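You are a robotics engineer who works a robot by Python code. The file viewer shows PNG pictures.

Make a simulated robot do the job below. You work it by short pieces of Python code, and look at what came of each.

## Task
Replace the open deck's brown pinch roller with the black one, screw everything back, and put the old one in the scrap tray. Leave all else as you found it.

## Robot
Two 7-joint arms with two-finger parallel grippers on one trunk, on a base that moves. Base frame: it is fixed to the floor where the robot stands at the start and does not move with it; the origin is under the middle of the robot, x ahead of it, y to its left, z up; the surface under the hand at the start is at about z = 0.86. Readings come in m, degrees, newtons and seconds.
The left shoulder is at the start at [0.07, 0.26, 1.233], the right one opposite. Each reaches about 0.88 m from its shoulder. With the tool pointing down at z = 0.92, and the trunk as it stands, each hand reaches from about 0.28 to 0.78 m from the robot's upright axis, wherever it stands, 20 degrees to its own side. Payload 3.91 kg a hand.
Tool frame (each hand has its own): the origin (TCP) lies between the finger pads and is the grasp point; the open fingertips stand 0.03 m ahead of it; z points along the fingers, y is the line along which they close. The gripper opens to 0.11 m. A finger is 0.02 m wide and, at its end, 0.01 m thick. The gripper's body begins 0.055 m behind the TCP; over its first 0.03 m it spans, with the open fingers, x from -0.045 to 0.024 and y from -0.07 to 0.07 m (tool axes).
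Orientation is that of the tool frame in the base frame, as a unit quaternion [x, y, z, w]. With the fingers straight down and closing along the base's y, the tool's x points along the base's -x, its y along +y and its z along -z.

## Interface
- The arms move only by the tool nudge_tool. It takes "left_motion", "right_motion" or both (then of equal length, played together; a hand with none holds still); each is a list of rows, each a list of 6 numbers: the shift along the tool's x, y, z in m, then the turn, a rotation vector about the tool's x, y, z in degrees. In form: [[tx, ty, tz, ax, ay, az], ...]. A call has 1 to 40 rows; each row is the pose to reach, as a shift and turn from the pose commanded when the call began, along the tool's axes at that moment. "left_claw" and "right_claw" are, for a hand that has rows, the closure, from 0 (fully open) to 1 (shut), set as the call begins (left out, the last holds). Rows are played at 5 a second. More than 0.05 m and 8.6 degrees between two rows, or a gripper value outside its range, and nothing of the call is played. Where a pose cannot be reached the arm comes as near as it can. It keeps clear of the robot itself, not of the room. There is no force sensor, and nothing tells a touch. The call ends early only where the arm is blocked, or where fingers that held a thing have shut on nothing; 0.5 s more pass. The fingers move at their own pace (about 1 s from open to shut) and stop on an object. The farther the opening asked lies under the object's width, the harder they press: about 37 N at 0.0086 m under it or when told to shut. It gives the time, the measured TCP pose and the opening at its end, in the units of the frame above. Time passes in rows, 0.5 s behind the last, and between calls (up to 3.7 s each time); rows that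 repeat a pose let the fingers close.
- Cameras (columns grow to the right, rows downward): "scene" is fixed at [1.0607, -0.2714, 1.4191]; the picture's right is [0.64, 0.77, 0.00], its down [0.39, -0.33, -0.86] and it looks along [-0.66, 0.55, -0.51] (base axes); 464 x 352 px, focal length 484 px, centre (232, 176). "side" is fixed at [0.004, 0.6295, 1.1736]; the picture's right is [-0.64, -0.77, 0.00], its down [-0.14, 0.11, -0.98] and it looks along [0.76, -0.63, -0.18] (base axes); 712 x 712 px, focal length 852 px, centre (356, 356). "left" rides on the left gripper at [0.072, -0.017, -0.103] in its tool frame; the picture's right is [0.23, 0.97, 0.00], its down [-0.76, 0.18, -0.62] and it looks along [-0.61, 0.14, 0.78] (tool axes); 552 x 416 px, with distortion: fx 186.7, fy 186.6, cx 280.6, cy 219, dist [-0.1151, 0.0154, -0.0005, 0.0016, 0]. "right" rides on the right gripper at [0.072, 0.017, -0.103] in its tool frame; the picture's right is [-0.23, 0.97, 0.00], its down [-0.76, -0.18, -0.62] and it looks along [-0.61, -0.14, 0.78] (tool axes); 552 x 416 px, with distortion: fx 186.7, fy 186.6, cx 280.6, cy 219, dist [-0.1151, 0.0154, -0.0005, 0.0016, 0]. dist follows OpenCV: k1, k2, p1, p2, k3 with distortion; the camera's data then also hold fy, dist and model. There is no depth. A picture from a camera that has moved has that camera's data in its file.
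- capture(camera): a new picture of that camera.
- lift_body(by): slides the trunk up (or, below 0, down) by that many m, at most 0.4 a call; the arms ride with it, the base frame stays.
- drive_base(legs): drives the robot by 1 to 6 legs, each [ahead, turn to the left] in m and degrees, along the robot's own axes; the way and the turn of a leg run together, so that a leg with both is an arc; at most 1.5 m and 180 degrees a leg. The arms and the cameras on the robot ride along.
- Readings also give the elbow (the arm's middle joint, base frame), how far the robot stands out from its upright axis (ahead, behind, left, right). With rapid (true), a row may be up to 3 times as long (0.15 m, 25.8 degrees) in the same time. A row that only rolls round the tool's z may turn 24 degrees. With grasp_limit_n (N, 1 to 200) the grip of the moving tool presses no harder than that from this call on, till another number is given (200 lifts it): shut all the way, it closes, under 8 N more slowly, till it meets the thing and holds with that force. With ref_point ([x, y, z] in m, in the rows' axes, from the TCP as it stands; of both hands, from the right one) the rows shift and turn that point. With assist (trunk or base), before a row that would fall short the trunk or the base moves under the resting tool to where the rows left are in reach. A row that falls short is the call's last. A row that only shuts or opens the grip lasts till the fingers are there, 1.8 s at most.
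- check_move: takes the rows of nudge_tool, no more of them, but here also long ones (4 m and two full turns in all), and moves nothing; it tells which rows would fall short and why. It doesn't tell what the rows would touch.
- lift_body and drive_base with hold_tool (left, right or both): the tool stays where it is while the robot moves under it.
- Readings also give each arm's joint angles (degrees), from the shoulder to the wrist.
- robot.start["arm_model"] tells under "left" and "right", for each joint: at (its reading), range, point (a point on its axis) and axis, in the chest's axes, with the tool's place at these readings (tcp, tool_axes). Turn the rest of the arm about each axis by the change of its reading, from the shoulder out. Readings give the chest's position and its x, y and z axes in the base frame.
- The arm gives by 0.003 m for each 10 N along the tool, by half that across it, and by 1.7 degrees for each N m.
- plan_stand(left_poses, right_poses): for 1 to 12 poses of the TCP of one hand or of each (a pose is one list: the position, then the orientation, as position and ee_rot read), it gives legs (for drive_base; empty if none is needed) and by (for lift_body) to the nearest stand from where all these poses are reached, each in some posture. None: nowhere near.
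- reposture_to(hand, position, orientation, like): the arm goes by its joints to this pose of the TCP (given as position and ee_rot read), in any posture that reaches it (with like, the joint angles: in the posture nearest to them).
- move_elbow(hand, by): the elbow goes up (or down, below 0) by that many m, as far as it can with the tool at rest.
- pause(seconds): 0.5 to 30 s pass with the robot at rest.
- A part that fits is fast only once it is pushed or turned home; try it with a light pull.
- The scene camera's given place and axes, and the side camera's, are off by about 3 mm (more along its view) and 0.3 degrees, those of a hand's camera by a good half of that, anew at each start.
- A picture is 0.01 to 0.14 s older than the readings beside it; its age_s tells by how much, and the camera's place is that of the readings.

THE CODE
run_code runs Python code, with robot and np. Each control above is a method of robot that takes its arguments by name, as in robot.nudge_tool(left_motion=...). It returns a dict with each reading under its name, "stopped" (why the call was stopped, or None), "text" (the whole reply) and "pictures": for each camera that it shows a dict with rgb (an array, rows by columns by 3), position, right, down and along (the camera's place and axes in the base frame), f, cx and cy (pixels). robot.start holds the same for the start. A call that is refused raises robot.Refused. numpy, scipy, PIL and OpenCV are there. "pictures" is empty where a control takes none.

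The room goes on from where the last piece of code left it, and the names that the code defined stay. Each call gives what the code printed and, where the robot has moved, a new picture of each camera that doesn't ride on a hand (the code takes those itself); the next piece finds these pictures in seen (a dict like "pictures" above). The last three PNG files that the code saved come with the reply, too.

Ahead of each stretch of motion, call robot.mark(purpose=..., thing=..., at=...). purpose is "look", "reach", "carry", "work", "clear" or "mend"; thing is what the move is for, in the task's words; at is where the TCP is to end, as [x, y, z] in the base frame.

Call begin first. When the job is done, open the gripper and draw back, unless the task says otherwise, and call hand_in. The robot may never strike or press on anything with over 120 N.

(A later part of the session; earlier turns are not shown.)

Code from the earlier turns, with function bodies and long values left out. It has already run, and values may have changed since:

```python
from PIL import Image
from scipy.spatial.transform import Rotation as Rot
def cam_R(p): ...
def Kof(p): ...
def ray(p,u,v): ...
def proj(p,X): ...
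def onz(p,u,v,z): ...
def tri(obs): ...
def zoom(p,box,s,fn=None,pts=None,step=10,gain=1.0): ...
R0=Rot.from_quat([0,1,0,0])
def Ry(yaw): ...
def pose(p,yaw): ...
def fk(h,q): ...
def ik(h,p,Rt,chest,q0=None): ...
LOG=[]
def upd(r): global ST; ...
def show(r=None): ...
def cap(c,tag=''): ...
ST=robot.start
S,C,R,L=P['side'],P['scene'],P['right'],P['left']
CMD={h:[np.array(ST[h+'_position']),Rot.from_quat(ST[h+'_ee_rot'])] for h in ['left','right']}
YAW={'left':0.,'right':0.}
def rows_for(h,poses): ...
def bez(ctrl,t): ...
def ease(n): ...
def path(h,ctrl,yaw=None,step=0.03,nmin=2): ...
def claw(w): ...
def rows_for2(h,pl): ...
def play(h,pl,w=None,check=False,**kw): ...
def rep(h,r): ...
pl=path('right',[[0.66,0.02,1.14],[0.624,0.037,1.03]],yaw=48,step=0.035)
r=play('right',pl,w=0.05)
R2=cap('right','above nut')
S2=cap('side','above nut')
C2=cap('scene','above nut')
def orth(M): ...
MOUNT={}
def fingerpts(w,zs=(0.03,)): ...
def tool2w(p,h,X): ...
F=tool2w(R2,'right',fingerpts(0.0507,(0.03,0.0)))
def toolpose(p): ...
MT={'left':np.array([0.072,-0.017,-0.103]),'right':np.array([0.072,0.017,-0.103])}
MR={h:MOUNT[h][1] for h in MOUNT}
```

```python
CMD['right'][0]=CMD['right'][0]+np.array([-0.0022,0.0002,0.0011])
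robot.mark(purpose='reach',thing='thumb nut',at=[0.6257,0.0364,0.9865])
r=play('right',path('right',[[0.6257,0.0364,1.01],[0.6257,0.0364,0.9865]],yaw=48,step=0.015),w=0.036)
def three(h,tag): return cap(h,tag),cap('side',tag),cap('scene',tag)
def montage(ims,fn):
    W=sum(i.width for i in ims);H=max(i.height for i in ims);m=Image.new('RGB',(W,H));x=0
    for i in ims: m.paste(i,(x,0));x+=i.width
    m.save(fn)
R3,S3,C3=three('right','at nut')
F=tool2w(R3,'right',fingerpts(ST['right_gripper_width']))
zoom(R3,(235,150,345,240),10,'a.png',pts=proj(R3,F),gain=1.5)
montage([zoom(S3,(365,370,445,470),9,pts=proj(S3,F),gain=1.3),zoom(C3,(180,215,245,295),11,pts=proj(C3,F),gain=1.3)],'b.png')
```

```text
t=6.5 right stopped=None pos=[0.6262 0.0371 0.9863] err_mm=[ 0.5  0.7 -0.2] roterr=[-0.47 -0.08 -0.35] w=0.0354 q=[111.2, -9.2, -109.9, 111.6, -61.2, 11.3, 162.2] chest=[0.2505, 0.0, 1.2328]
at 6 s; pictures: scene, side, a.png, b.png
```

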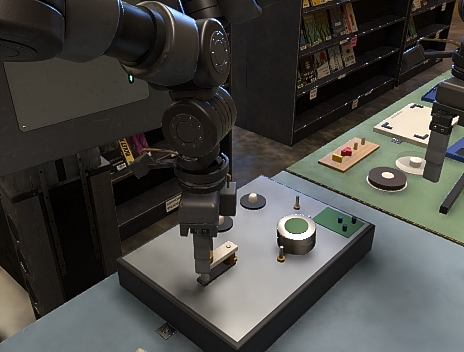

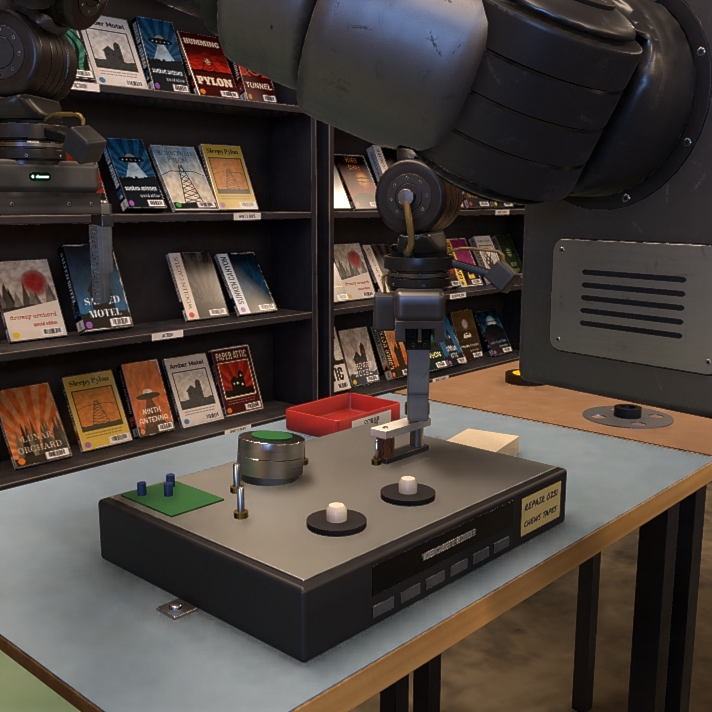

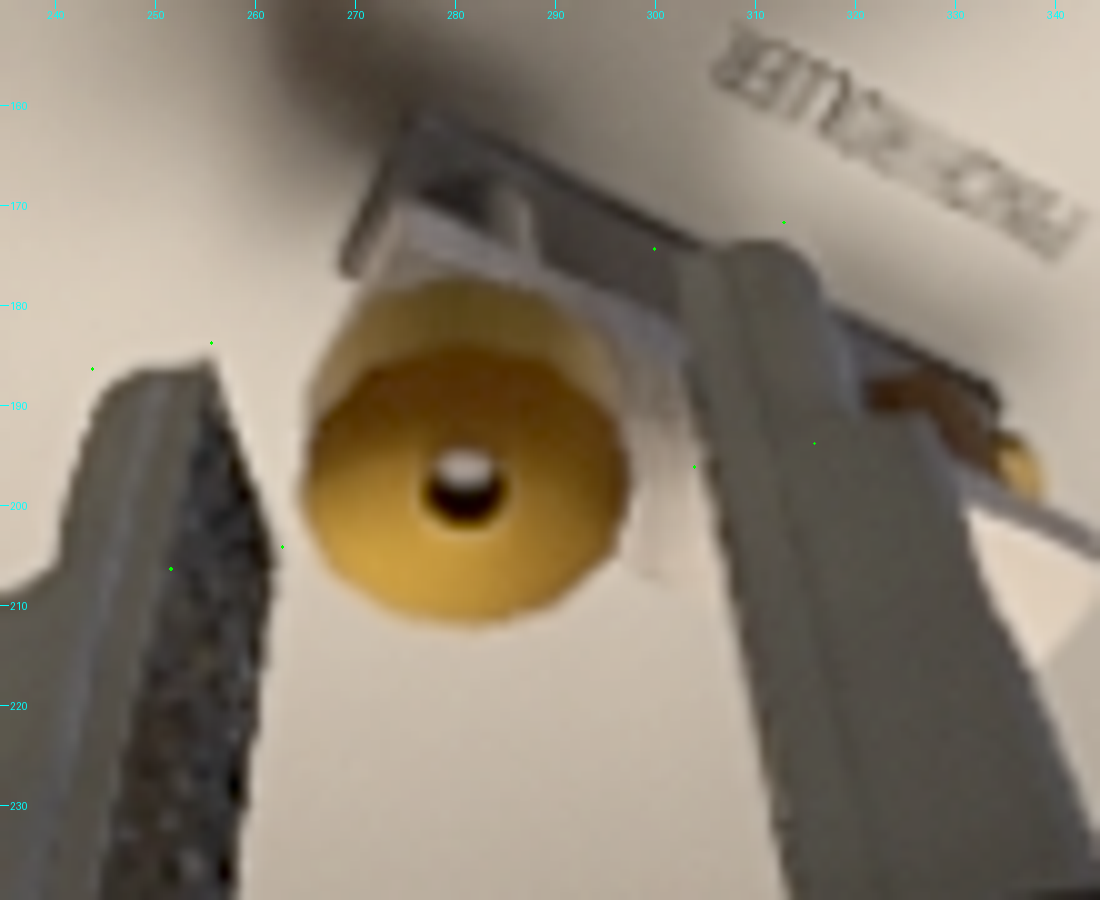

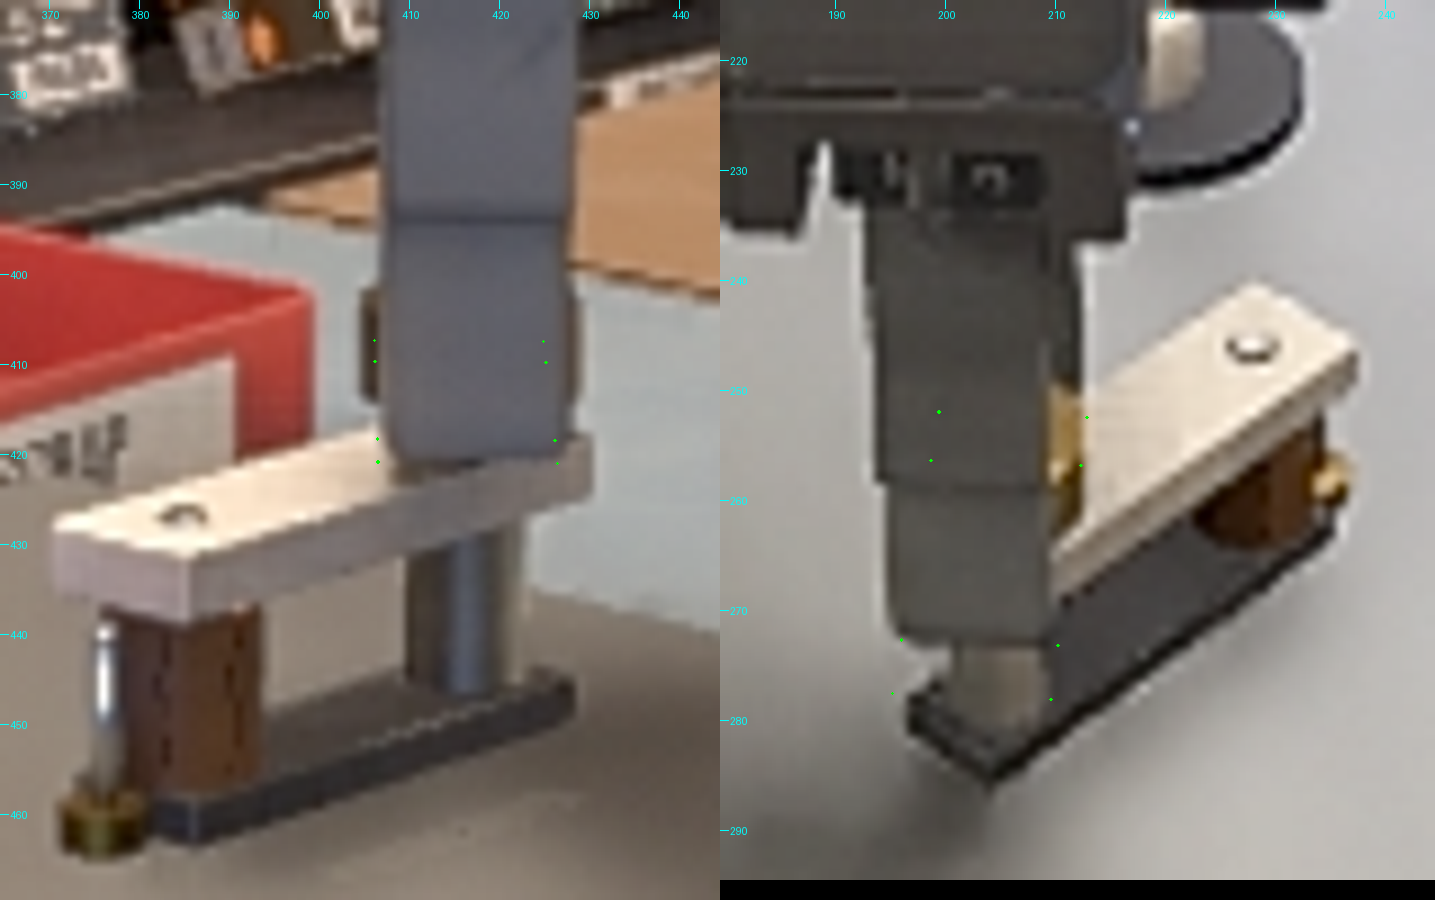

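```python
print(proj(R3,tool2w(R3,'right',np.array([[0,0,0.018]]))))
N=np.array([0.6257,0.0364,0.9865])
robot.mark(purpose='work',thing='thumb nut',at=list(N))
r=play('right',[(N,48)],w=0.0,grasp_limit_n=30)
R4,S4,C4=three('right','nut gripped')
def turn(h,yaw1,dz,step=22):
    p0=CMD[h][0].copy();y0=YAW[h];n=int(np.ceil(abs(yaw1-y0)/step))
    return [(p0+np.array([0,0,dz*i/n]),y0+(yaw1-y0)*i/n) for i in range(1,n+1)]
try:
    r=play('right',turn('right',138,0.0005,18))
except robot.Refused as e:
    print('refused',e)
R5,S5,C5=three('right','nut 138')
montage([zoom(R4,(245,155,325,230),9,gain=1.5),zoom(R5,(245,155,325,230),9,gain=1.5)],'a.png')
montage([zoom(S5,(365,370,445,470),9,gain=1.3),zoom(C5,(180,215,245,295),11,gain=1.3)],'b.png')
```

```text
[[280.2881 198.0202]]
t=7.4 right stopped=None pos=[0.6263 0.037  0.9862] err_mm=[ 0.6  0.6 -0.3] roterr=[-0.07 -0.41 -0.2 ] w=0.025 q=[111.2, -9.0, -109.9, 112.1, -61.1, 10.6, 162.5] chest=[0.2506, 0.0001, 1.2328]
t=8.9 right stopped=None pos=[0.6264 0.037  0.9864] err_mm=[ 0.7  0.6 -0.6] roterr=[ 0.17 -0.19 -0.09] w=0.0249 q=[117.2, -11.1, -116.6, 112.8, -50.8, 13.0, 74.2] chest=[0.2519, 0.0012, 1.2327]
at 9 s; pictures: scene, side, a.png, b.png
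```

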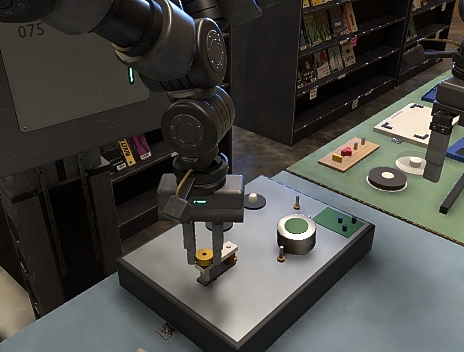

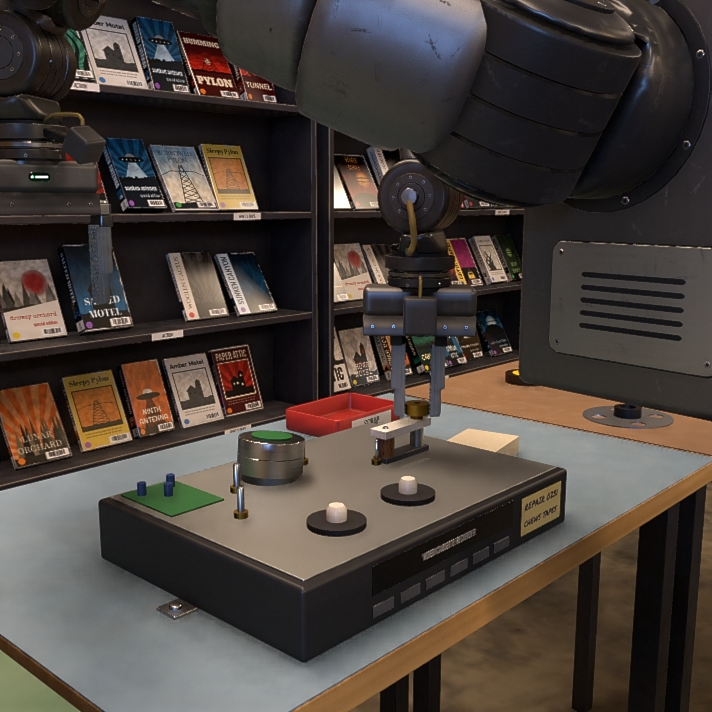

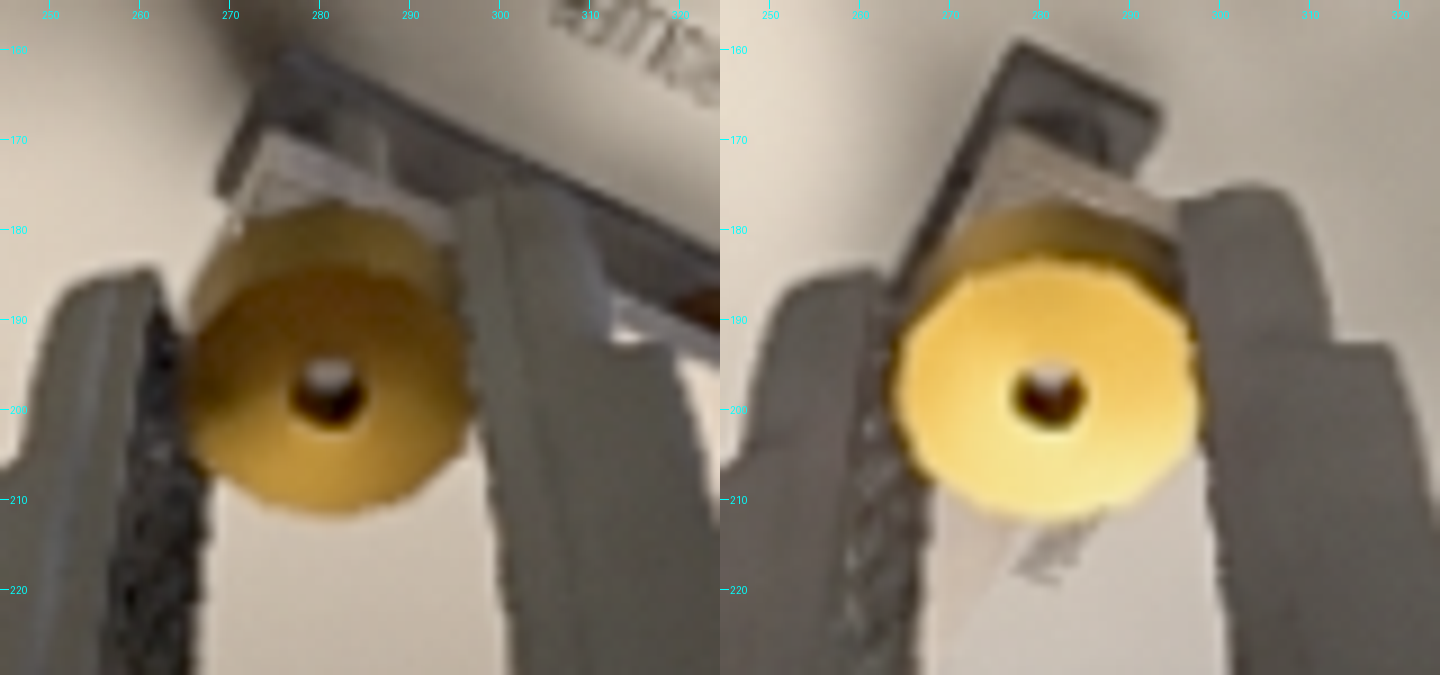

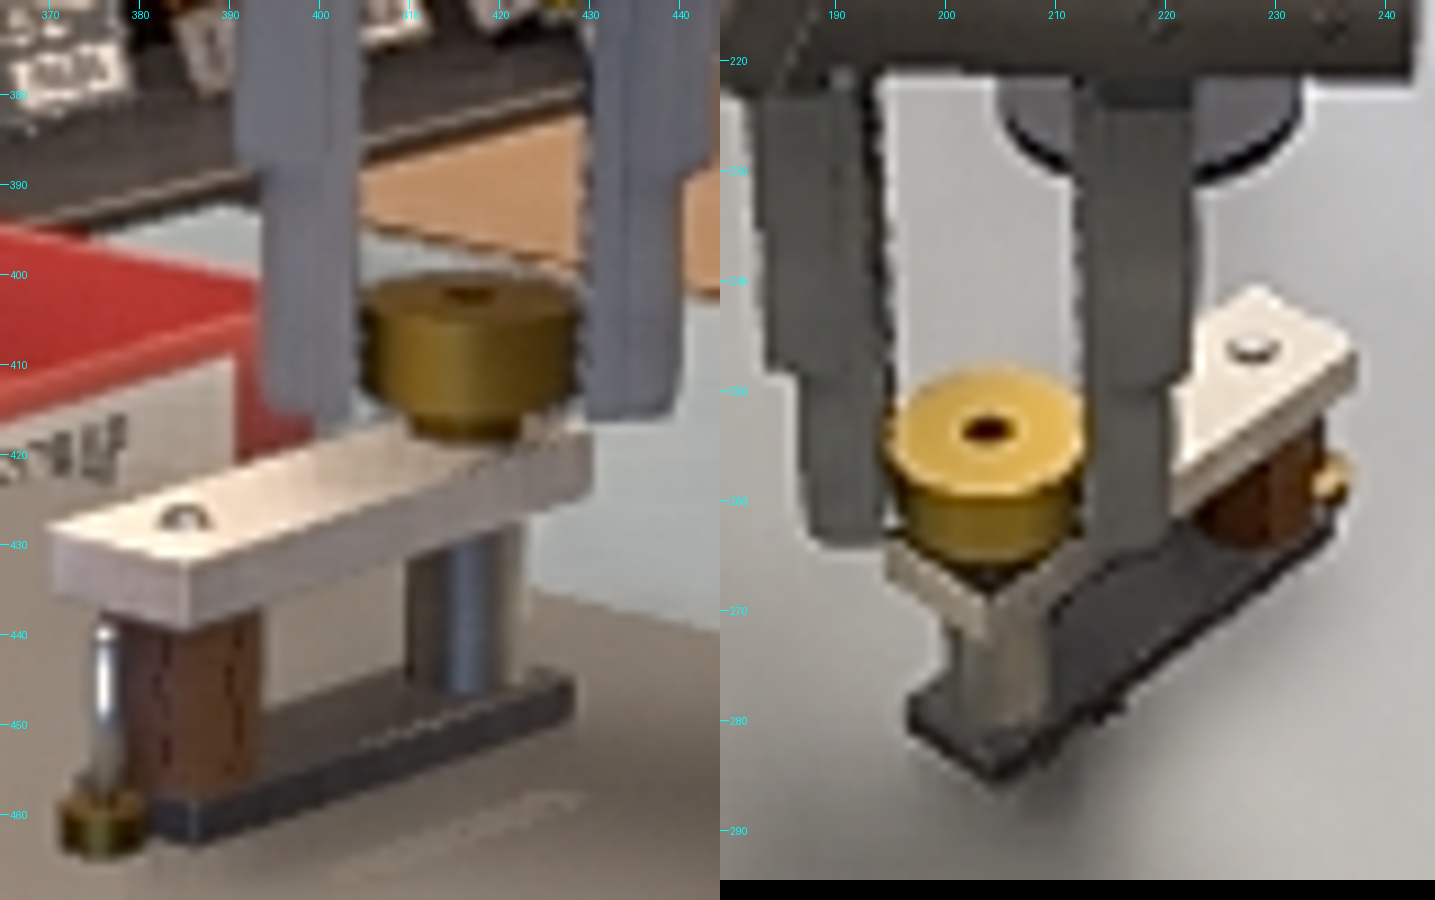

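```python
def nut_top(p,x0=412,x1=422,y0=385,y1=406):
    a=p['rgb'][y0:y1,x0:x1].astype(float).mean(1)
    return np.round(a[:,2]).astype(int)
print(ST['text'])
r=play('right',turn('right',318,0.0012,22))
R6,S6,C6=three('right','nut 318')
for s in [S,S5,S6]: print(nut_top(s))
print([l for l in ST['text'].split('\n') if 'allow' in l])
montage([zoom(R5,(245,155,325,230),9,gain=1.5),zoom(R6,(245,155,325,230),9,gain=1.5)],'a.png')
montage([zoom(S6,(365,370,445,470),9,gain=1.3),zoom(C6,(180,215,245,295),11,gain=1.3)],'b.png')
```

```text
time: 8.9
left_position: [0.8002, 0.3555, 1.1044]
left_ee_rot: [0.0, 1.0, 0.0, -0.001]
left_gripper_width: 0.11
left_joint angles: [120.4, 39.5, -116.2, 91.3, -83.7, 22.9, 137.7]
left_elbow: [0.5942, 0.478, 1.3796]
right_position: [0.6264, 0.037, 0.9864]
right_ee_rot: [0.933, -0.359, 0.001, -0.002]
right_gripper_width: 0.0249
right_joint angles: [117.2, -11.1, -116.6, 112.8, -50.8, 13.0, 74.2]
right_elbow: [0.6488, -0.1588, 1.3867]
right joints allow a turn about the tool's z of: [100.0, -180.0]
trunk travel left (down, up): [-0.743, 0.197]
robot x, y, heading: [0.2478, -0.0006, -0.0]
stands out: [0.605, 0.284, 0.562, 0.326]
chest position: [0.2519, 0.0012, 1.2327]
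chest axes: [[1.0, 0.0001, -0.0005], [-0.0001, 1.0, -0.0006], [0.0005, 0.0006, 1.0]]
t=11.3 right stopped=None pos=[0.626  0.0362 0.9873] err_mm=[ 0.3 -0.2 -0.9] roterr=[ 0.04  0.11 -0.09] w=0.0249 q=[120.2, -12.8, -120.3, 112.9, -45.3, 14.3, -104.7] chest=[0.2507, -0.0001, 1.2339]
[ 38  70  86  80  78  77  78  78  79  82  87  68  65 116 145  82  38  18
  13  28  25]
[ 39  69  86  81  78  77  78  79  79  81  86  67  64 106 122  52  29   9
  12  19  17]
[ 39  69  86  80  78  78  78  79  79  82  87  66  64 106  99  40  24   8
  22  16  19]
["right joints allow a turn about the tool's z of: [280.0, -70.0]"]
at 11 s; pictures: scene, side, a.png, b.png
```

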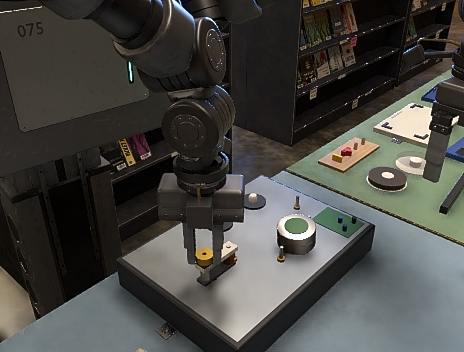

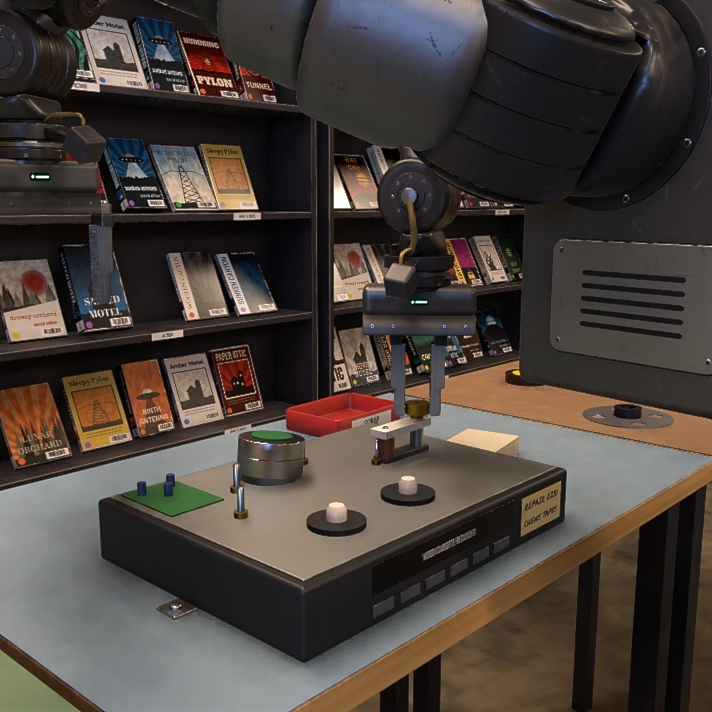

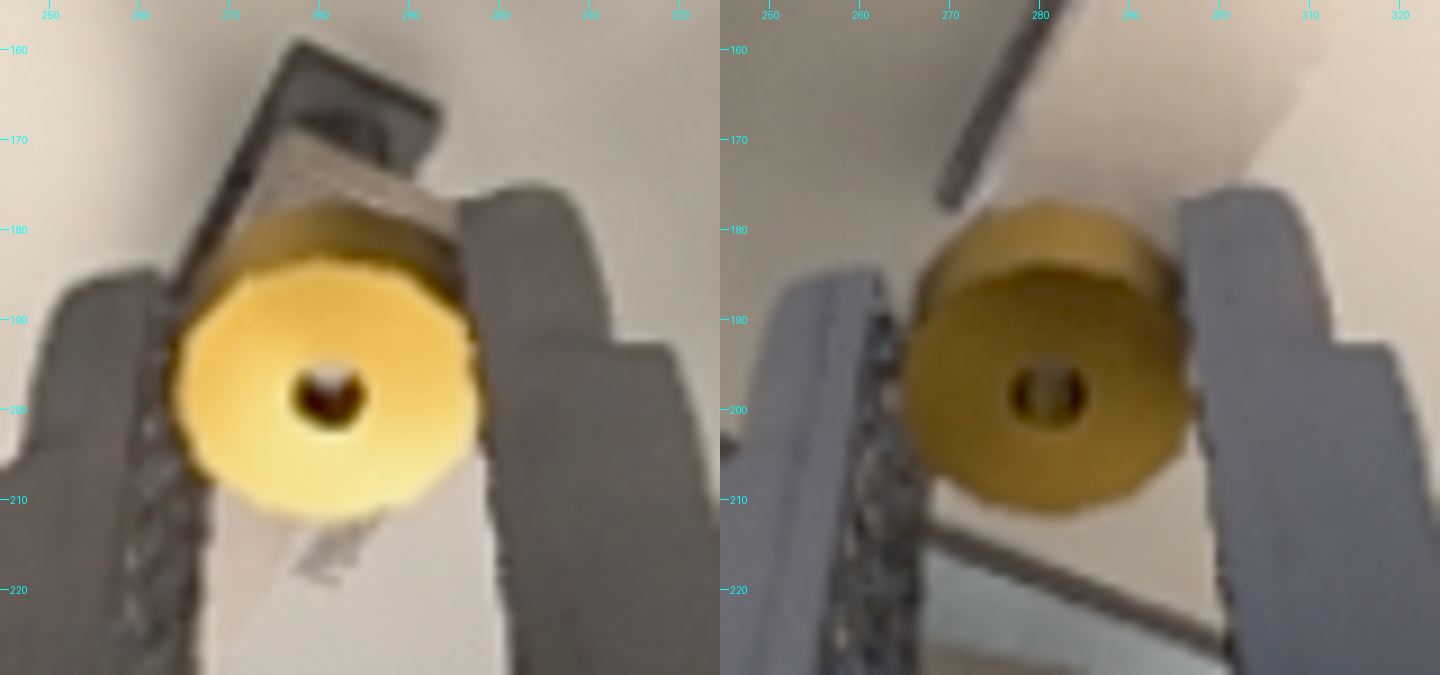

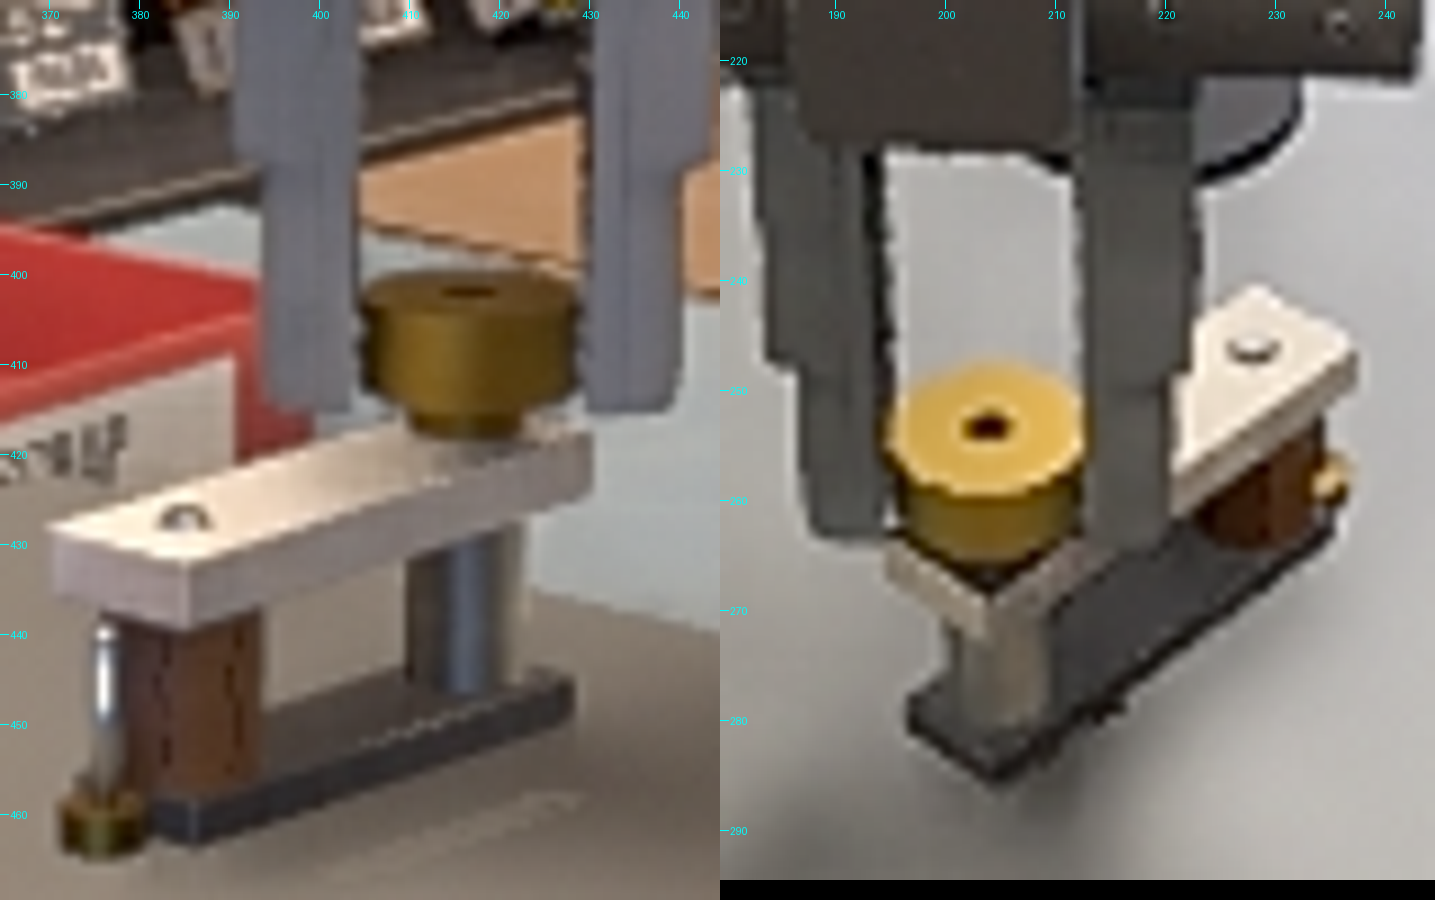

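```python
r=play('right',turn('right',378,0.001,22))
R7,S7,C7=three('right','nut 378')
for s in [S6,S7]: print(nut_top(s))
print([l for l in ST['text'].split('\n') if 'allow' in l])
for p in [R3,R4,R5,R6,R7]:
    t,Rt=toolpose(p);print(p['tag'],t,p['right_p'],(Rot.from_matrix(Rt)*R0.inv()).as_euler('ZYX',degrees=True))
montage([zoom(R6,(245,155,325,230),9,gain=1.5),zoom(R7,(245,155,325,230),9,gain=1.5)],'a.png')
montage([zoom(S7,(365,370,445,470),9,gain=1.3),zoom(C7,(180,215,245,295),11,gain=1.3)],'b.png')
```

```text
t=12.3 right stopped=None pos=[0.626  0.0363 0.9875] err_mm=[ 0.3 -0.1 -1.7] roterr=[-0.02  0.11  0.19] w=0.0249 q=[121.5, -13.4, -121.5, 113.0, -43.4, 14.7, -164.4] chest=[0.2501, 0.0007, 1.233]
[ 39  69  86  80  78  78  78  79  79  82  87  66  64 106  99  40  24   8
  22  16  19]
[59 60 60 62 61 59 55 56 60 63 64 66 67 67 66 63 62 62 61 61 61]
["right joints allow a turn about the tool's z of: [340.0, -10.0]"]
at nut [0.6249 0.0364 0.9852] [0.6262 0.0371 0.9863] [47.8171  0.217  -0.343 ]
nut gripped [0.6262 0.0371 0.9836] [0.6263 0.037  0.9862] [47.7287 -0.233  -0.3033]
nut 138 [0.6265 0.0366 0.9843] [0.6264 0.037  0.9864] [138.033   -0.0221  -0.1121]
nut 318 [0.6262 0.037  0.9854] [0.626  0.0362 0.9873] [-41.9576   0.0644  -0.0557]
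nut 378 [0.6261 0.0388 0.9862] [0.626  0.0363 0.9875] [18.173   0.1649 -0.0674]
at 12 s; pictures: scene, side, a.png, b.png
```

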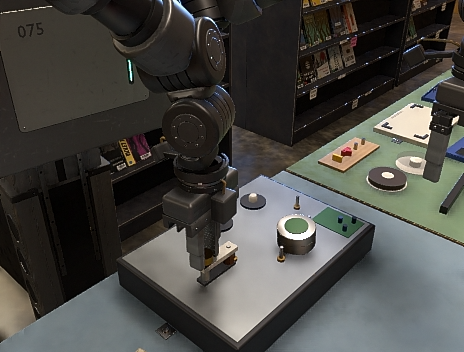

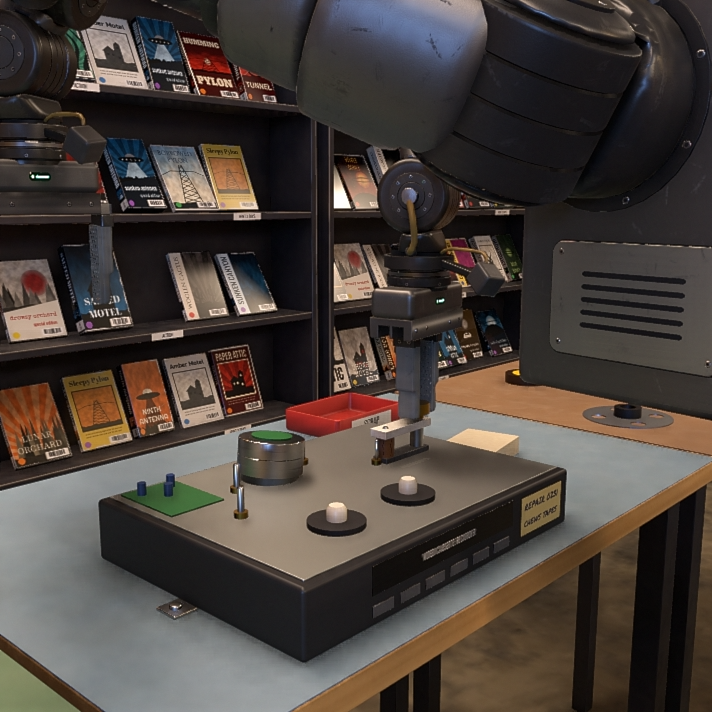

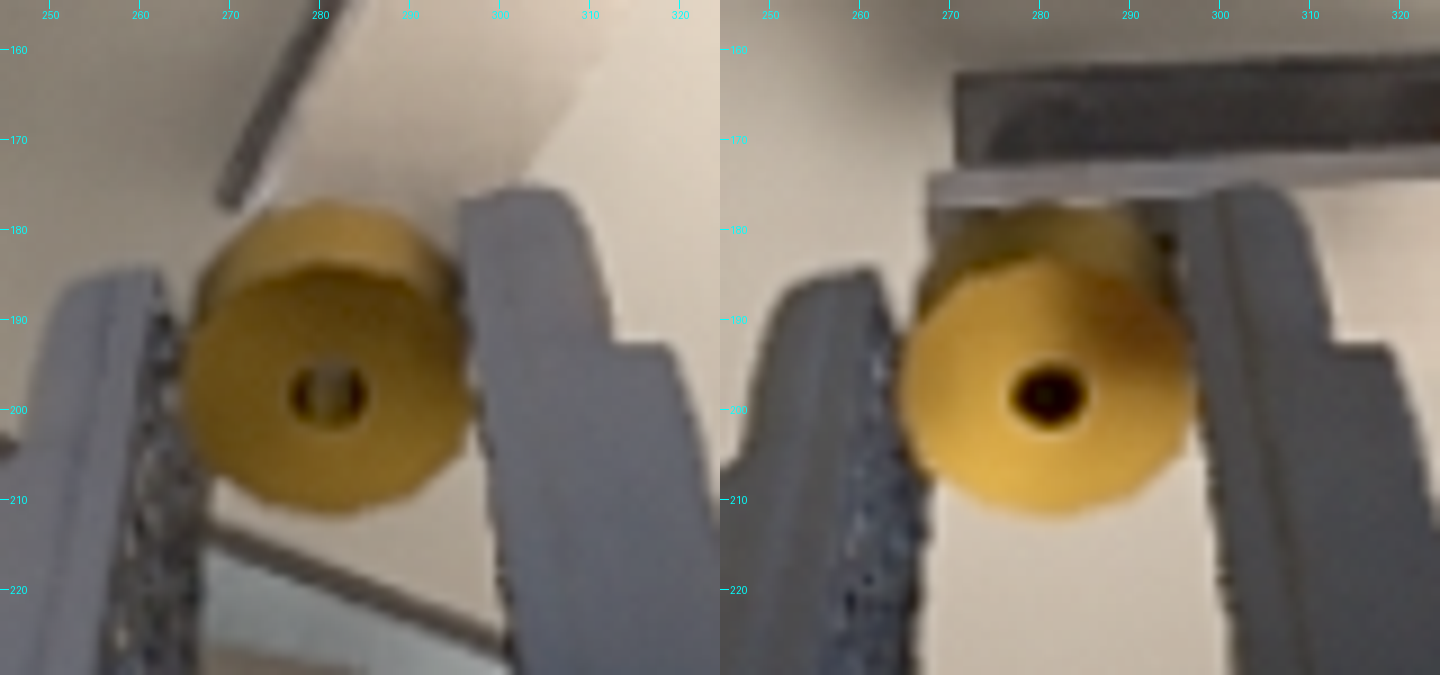

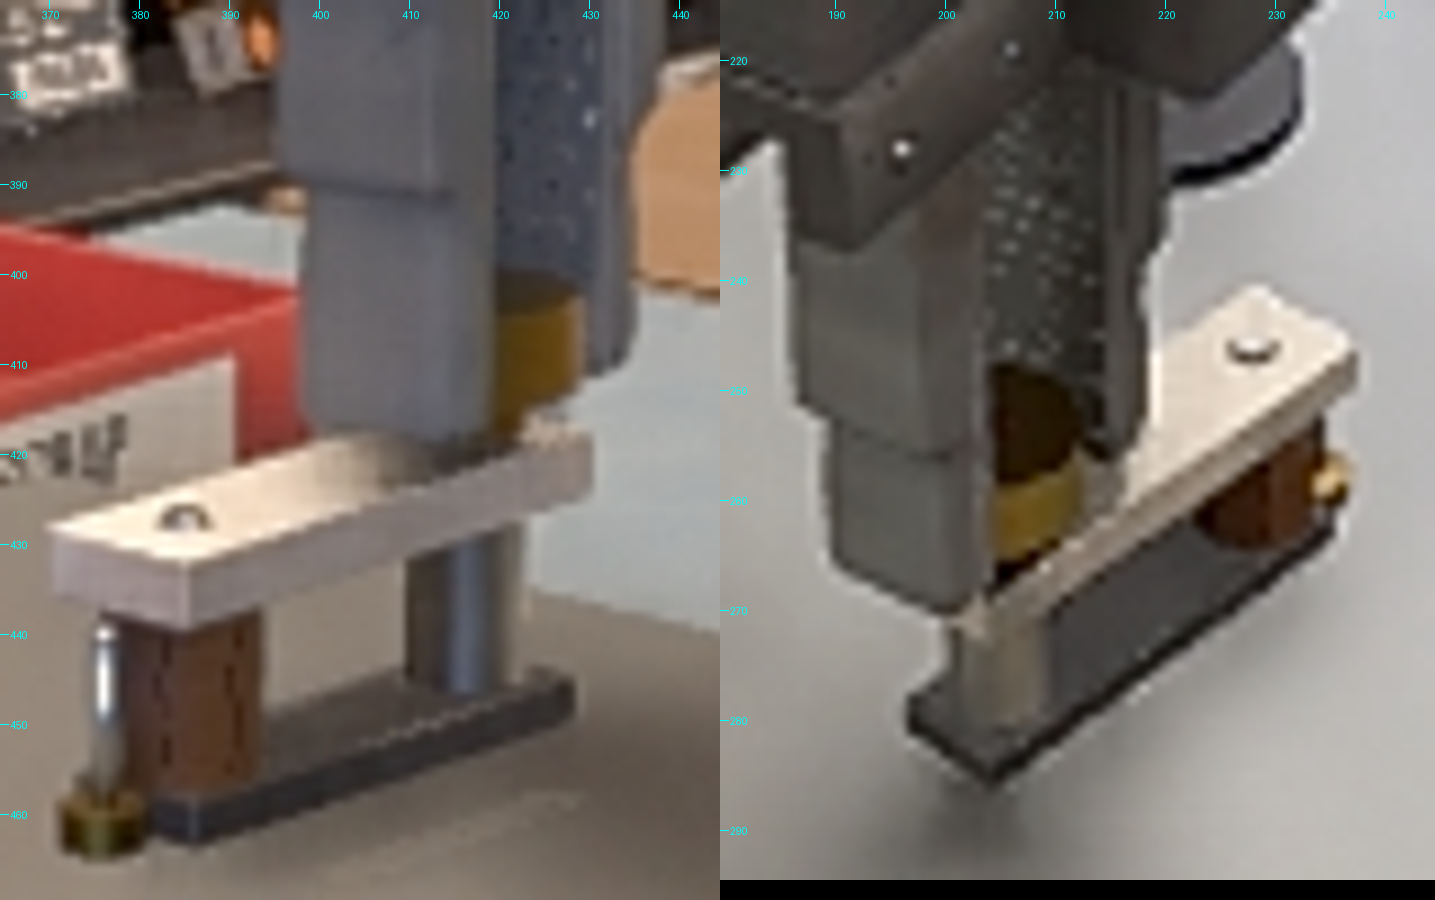

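```python
UNS=330
def rewind(h,yaw,z,w=0.036):
    return play(h,[(CMD[h][0].copy(),YAW[h])]+turn(h,yaw,z-CMD[h][0][2],23.6),w=w)
def stroke(h,yaw,dz,**kw):
    return play(h,[(CMD[h][0].copy(),YAW[h])]+turn(h,yaw,dz,22),w=0.0,**kw)
r=rewind('right',48,0.9875)
R8,S8,C8=three('right','rew1')
r=stroke('right',378,0.0028)
UNS+=330
R9,S9,C9=three('right','nut 660')
montage([zoom(R8,(245,155,325,230),9,gain=1.5),zoom(R9,(245,155,325,230),9,gain=1.5)],'a.png')
montage([zoom(S9,(365,370,445,470),9,gain=1.3),zoom(C9,(180,215,245,295),11,gain=1.3)],'b.png')
```

```text
t=16.0 right stopped=None pos=[0.6263 0.0361 0.9869] err_mm=[ 0.6 -0.3 -0.6] roterr=[-0.01 -0.26 -0.35] w=0.0361 q=[105.9, -7.5, -103.7, 111.0, -69.8, 9.1, 160.7] chest=[0.2499, 0.0006, 1.2334]
t=20.3 right stopped=None pos=[0.6257 0.0362 0.9877] err_mm=[ 0.  -0.2 -2.6] roterr=[-0.21 -0.15 -0.17] w=0.0232 q=[122.3, -14.1, -122.5, 113.1, -41.9, 14.8, -163.6] chest=[0.251, 0.0002, 1.2348]
at 20 s; pictures: scene, side, a.png, b.png
```

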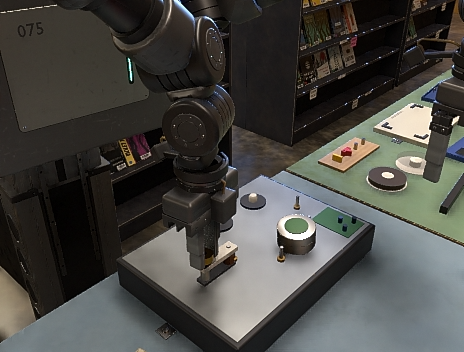

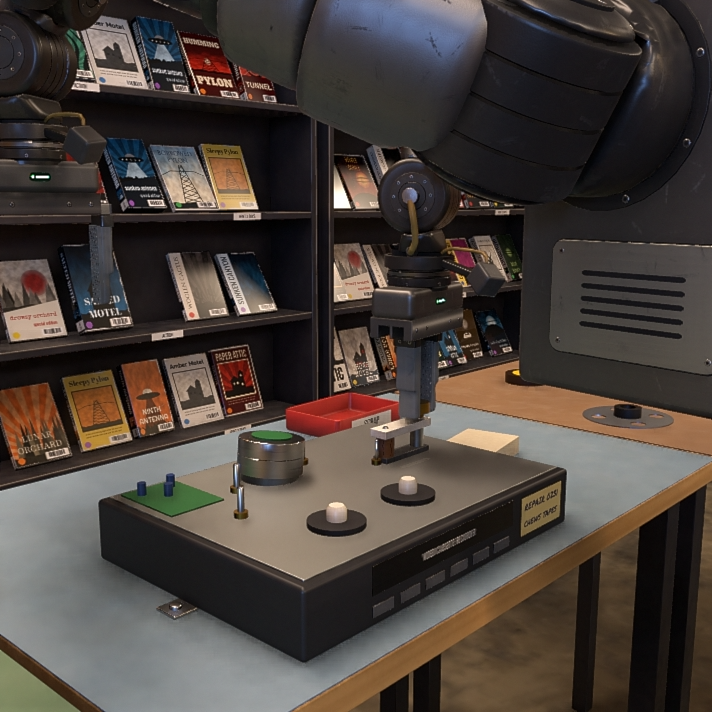

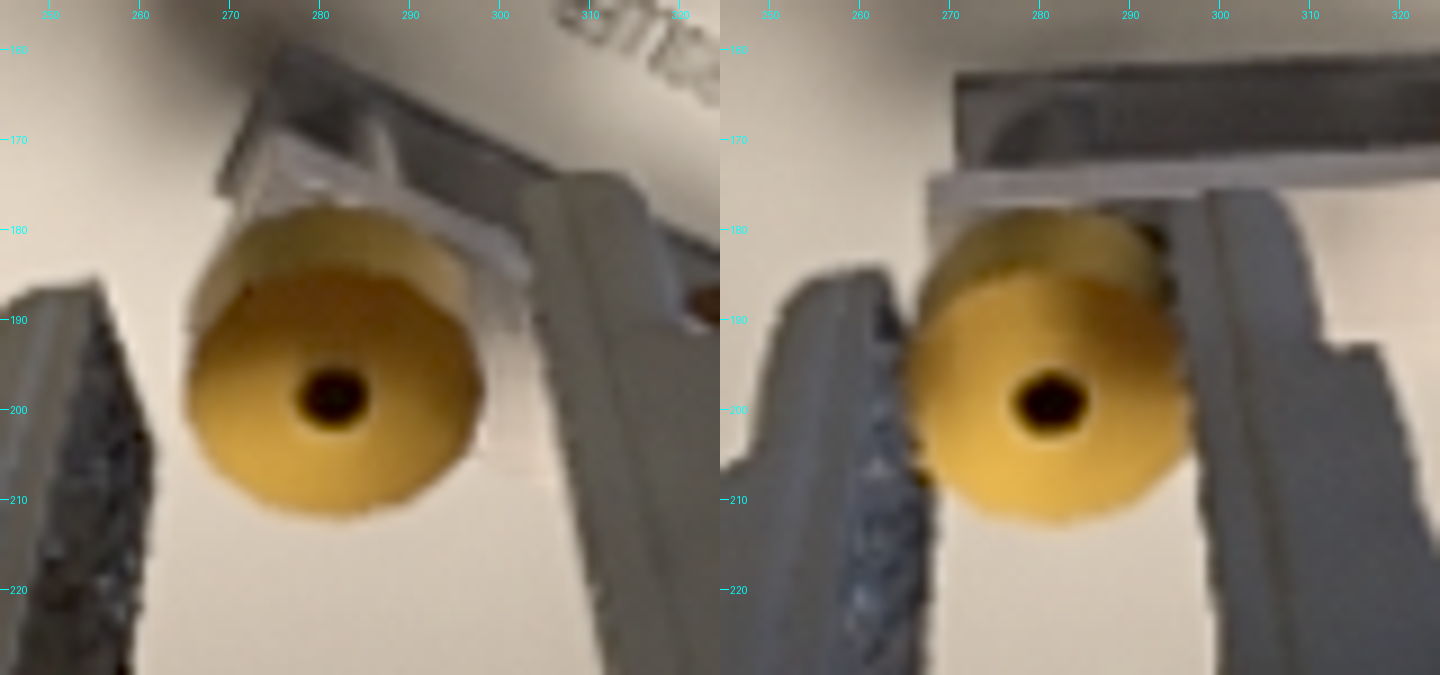

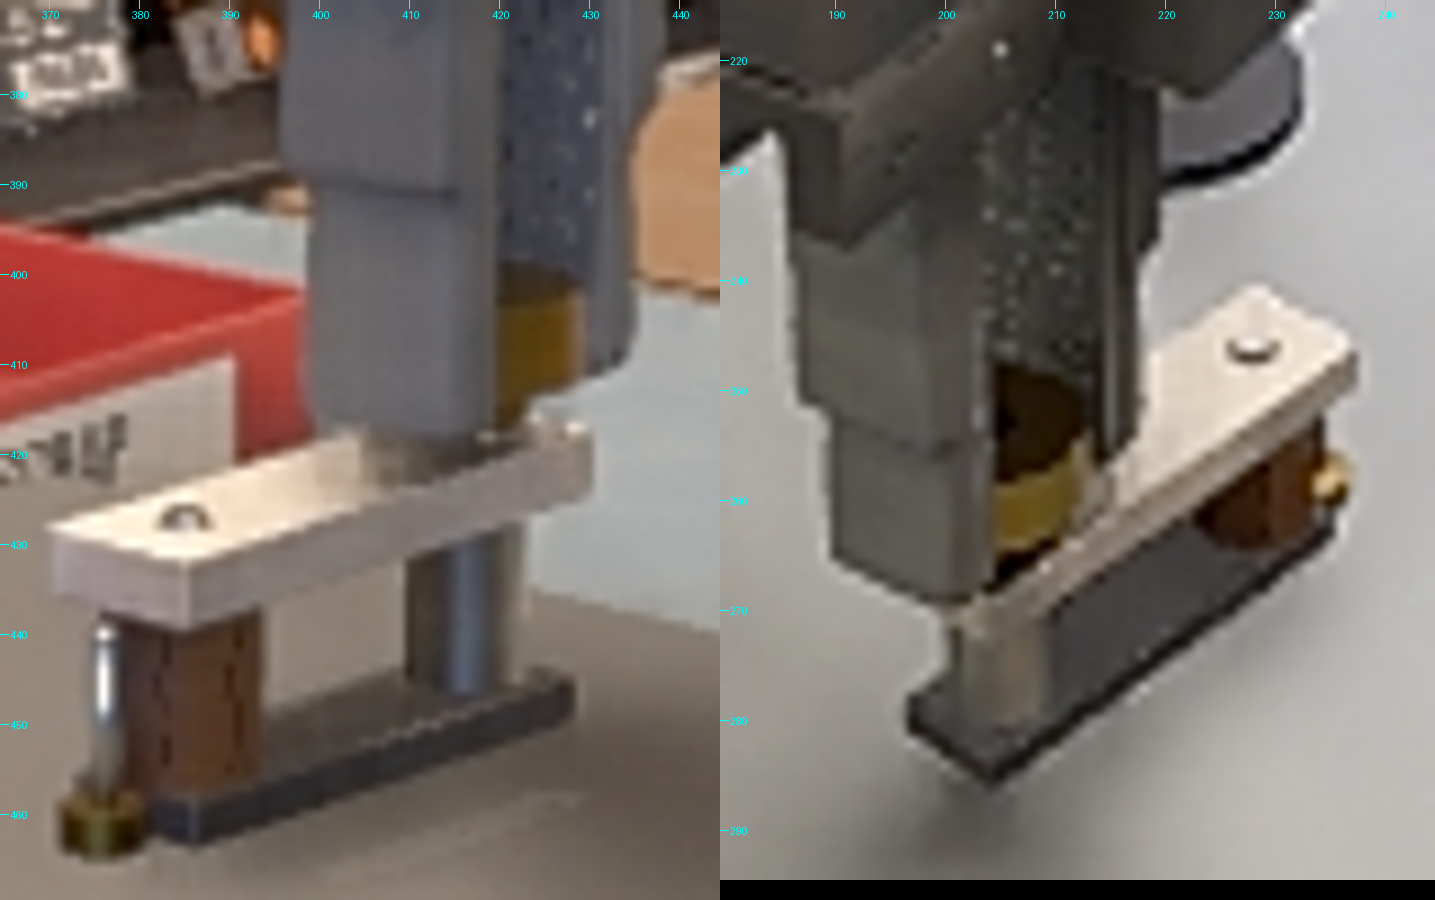

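```python
r=rewind('right',48,0.9885)
R10,S10,C10=three('right','rew2')
r=stroke('right',378,0.0026)
UNS+=330
R11,S11,C11=three('right','nut 990')
montage([zoom(R10,(245,155,325,230),9,gain=1.5),zoom(R11,(245,155,325,230),9,gain=1.5)],'a.png')
montage([zoom(S11,(365,370,445,470),9,gain=1.3),zoom(C11,(180,215,245,295),11,gain=1.3)],'b.png')
for s in [S7,S9,S11]: print(np.round(s['rgb'][393:405,422:426].mean(1)[:,2]))
```

```text
t=24.3 right stopped=None pos=[0.6271 0.0367 0.9873] err_mm=[ 1.4  0.3 -1.2] roterr=[ 0.05 -0.1  -0.46] w=0.0363 q=[104.7, -7.0, -102.1, 111.0, -71.9, 8.6, 160.3] chest=[0.2509, 0.0009, 1.2341]
t=28.8 right stopped=None pos=[0.6258 0.0371 0.9874] err_mm=[ 0.1  0.7 -3.7] roterr=[-0.13  0.1  -0.05] w=0.0247 q=[122.8, -14.0, -122.8, 113.2, -41.2, 15.1, -163.7] chest=[0.2503, 0.0012, 1.2334]
[54. 56. 52. 50. 51. 50. 45. 28. 22. 19. 15. 12.]
[47. 50. 48. 47. 48. 48. 31. 22. 18. 15. 10. 14.]
[57. 51. 50. 54. 58. 35. 24. 20. 17. 13. 13.  8.]
at 29 s; pictures: scene, side, a.png, b.png
```

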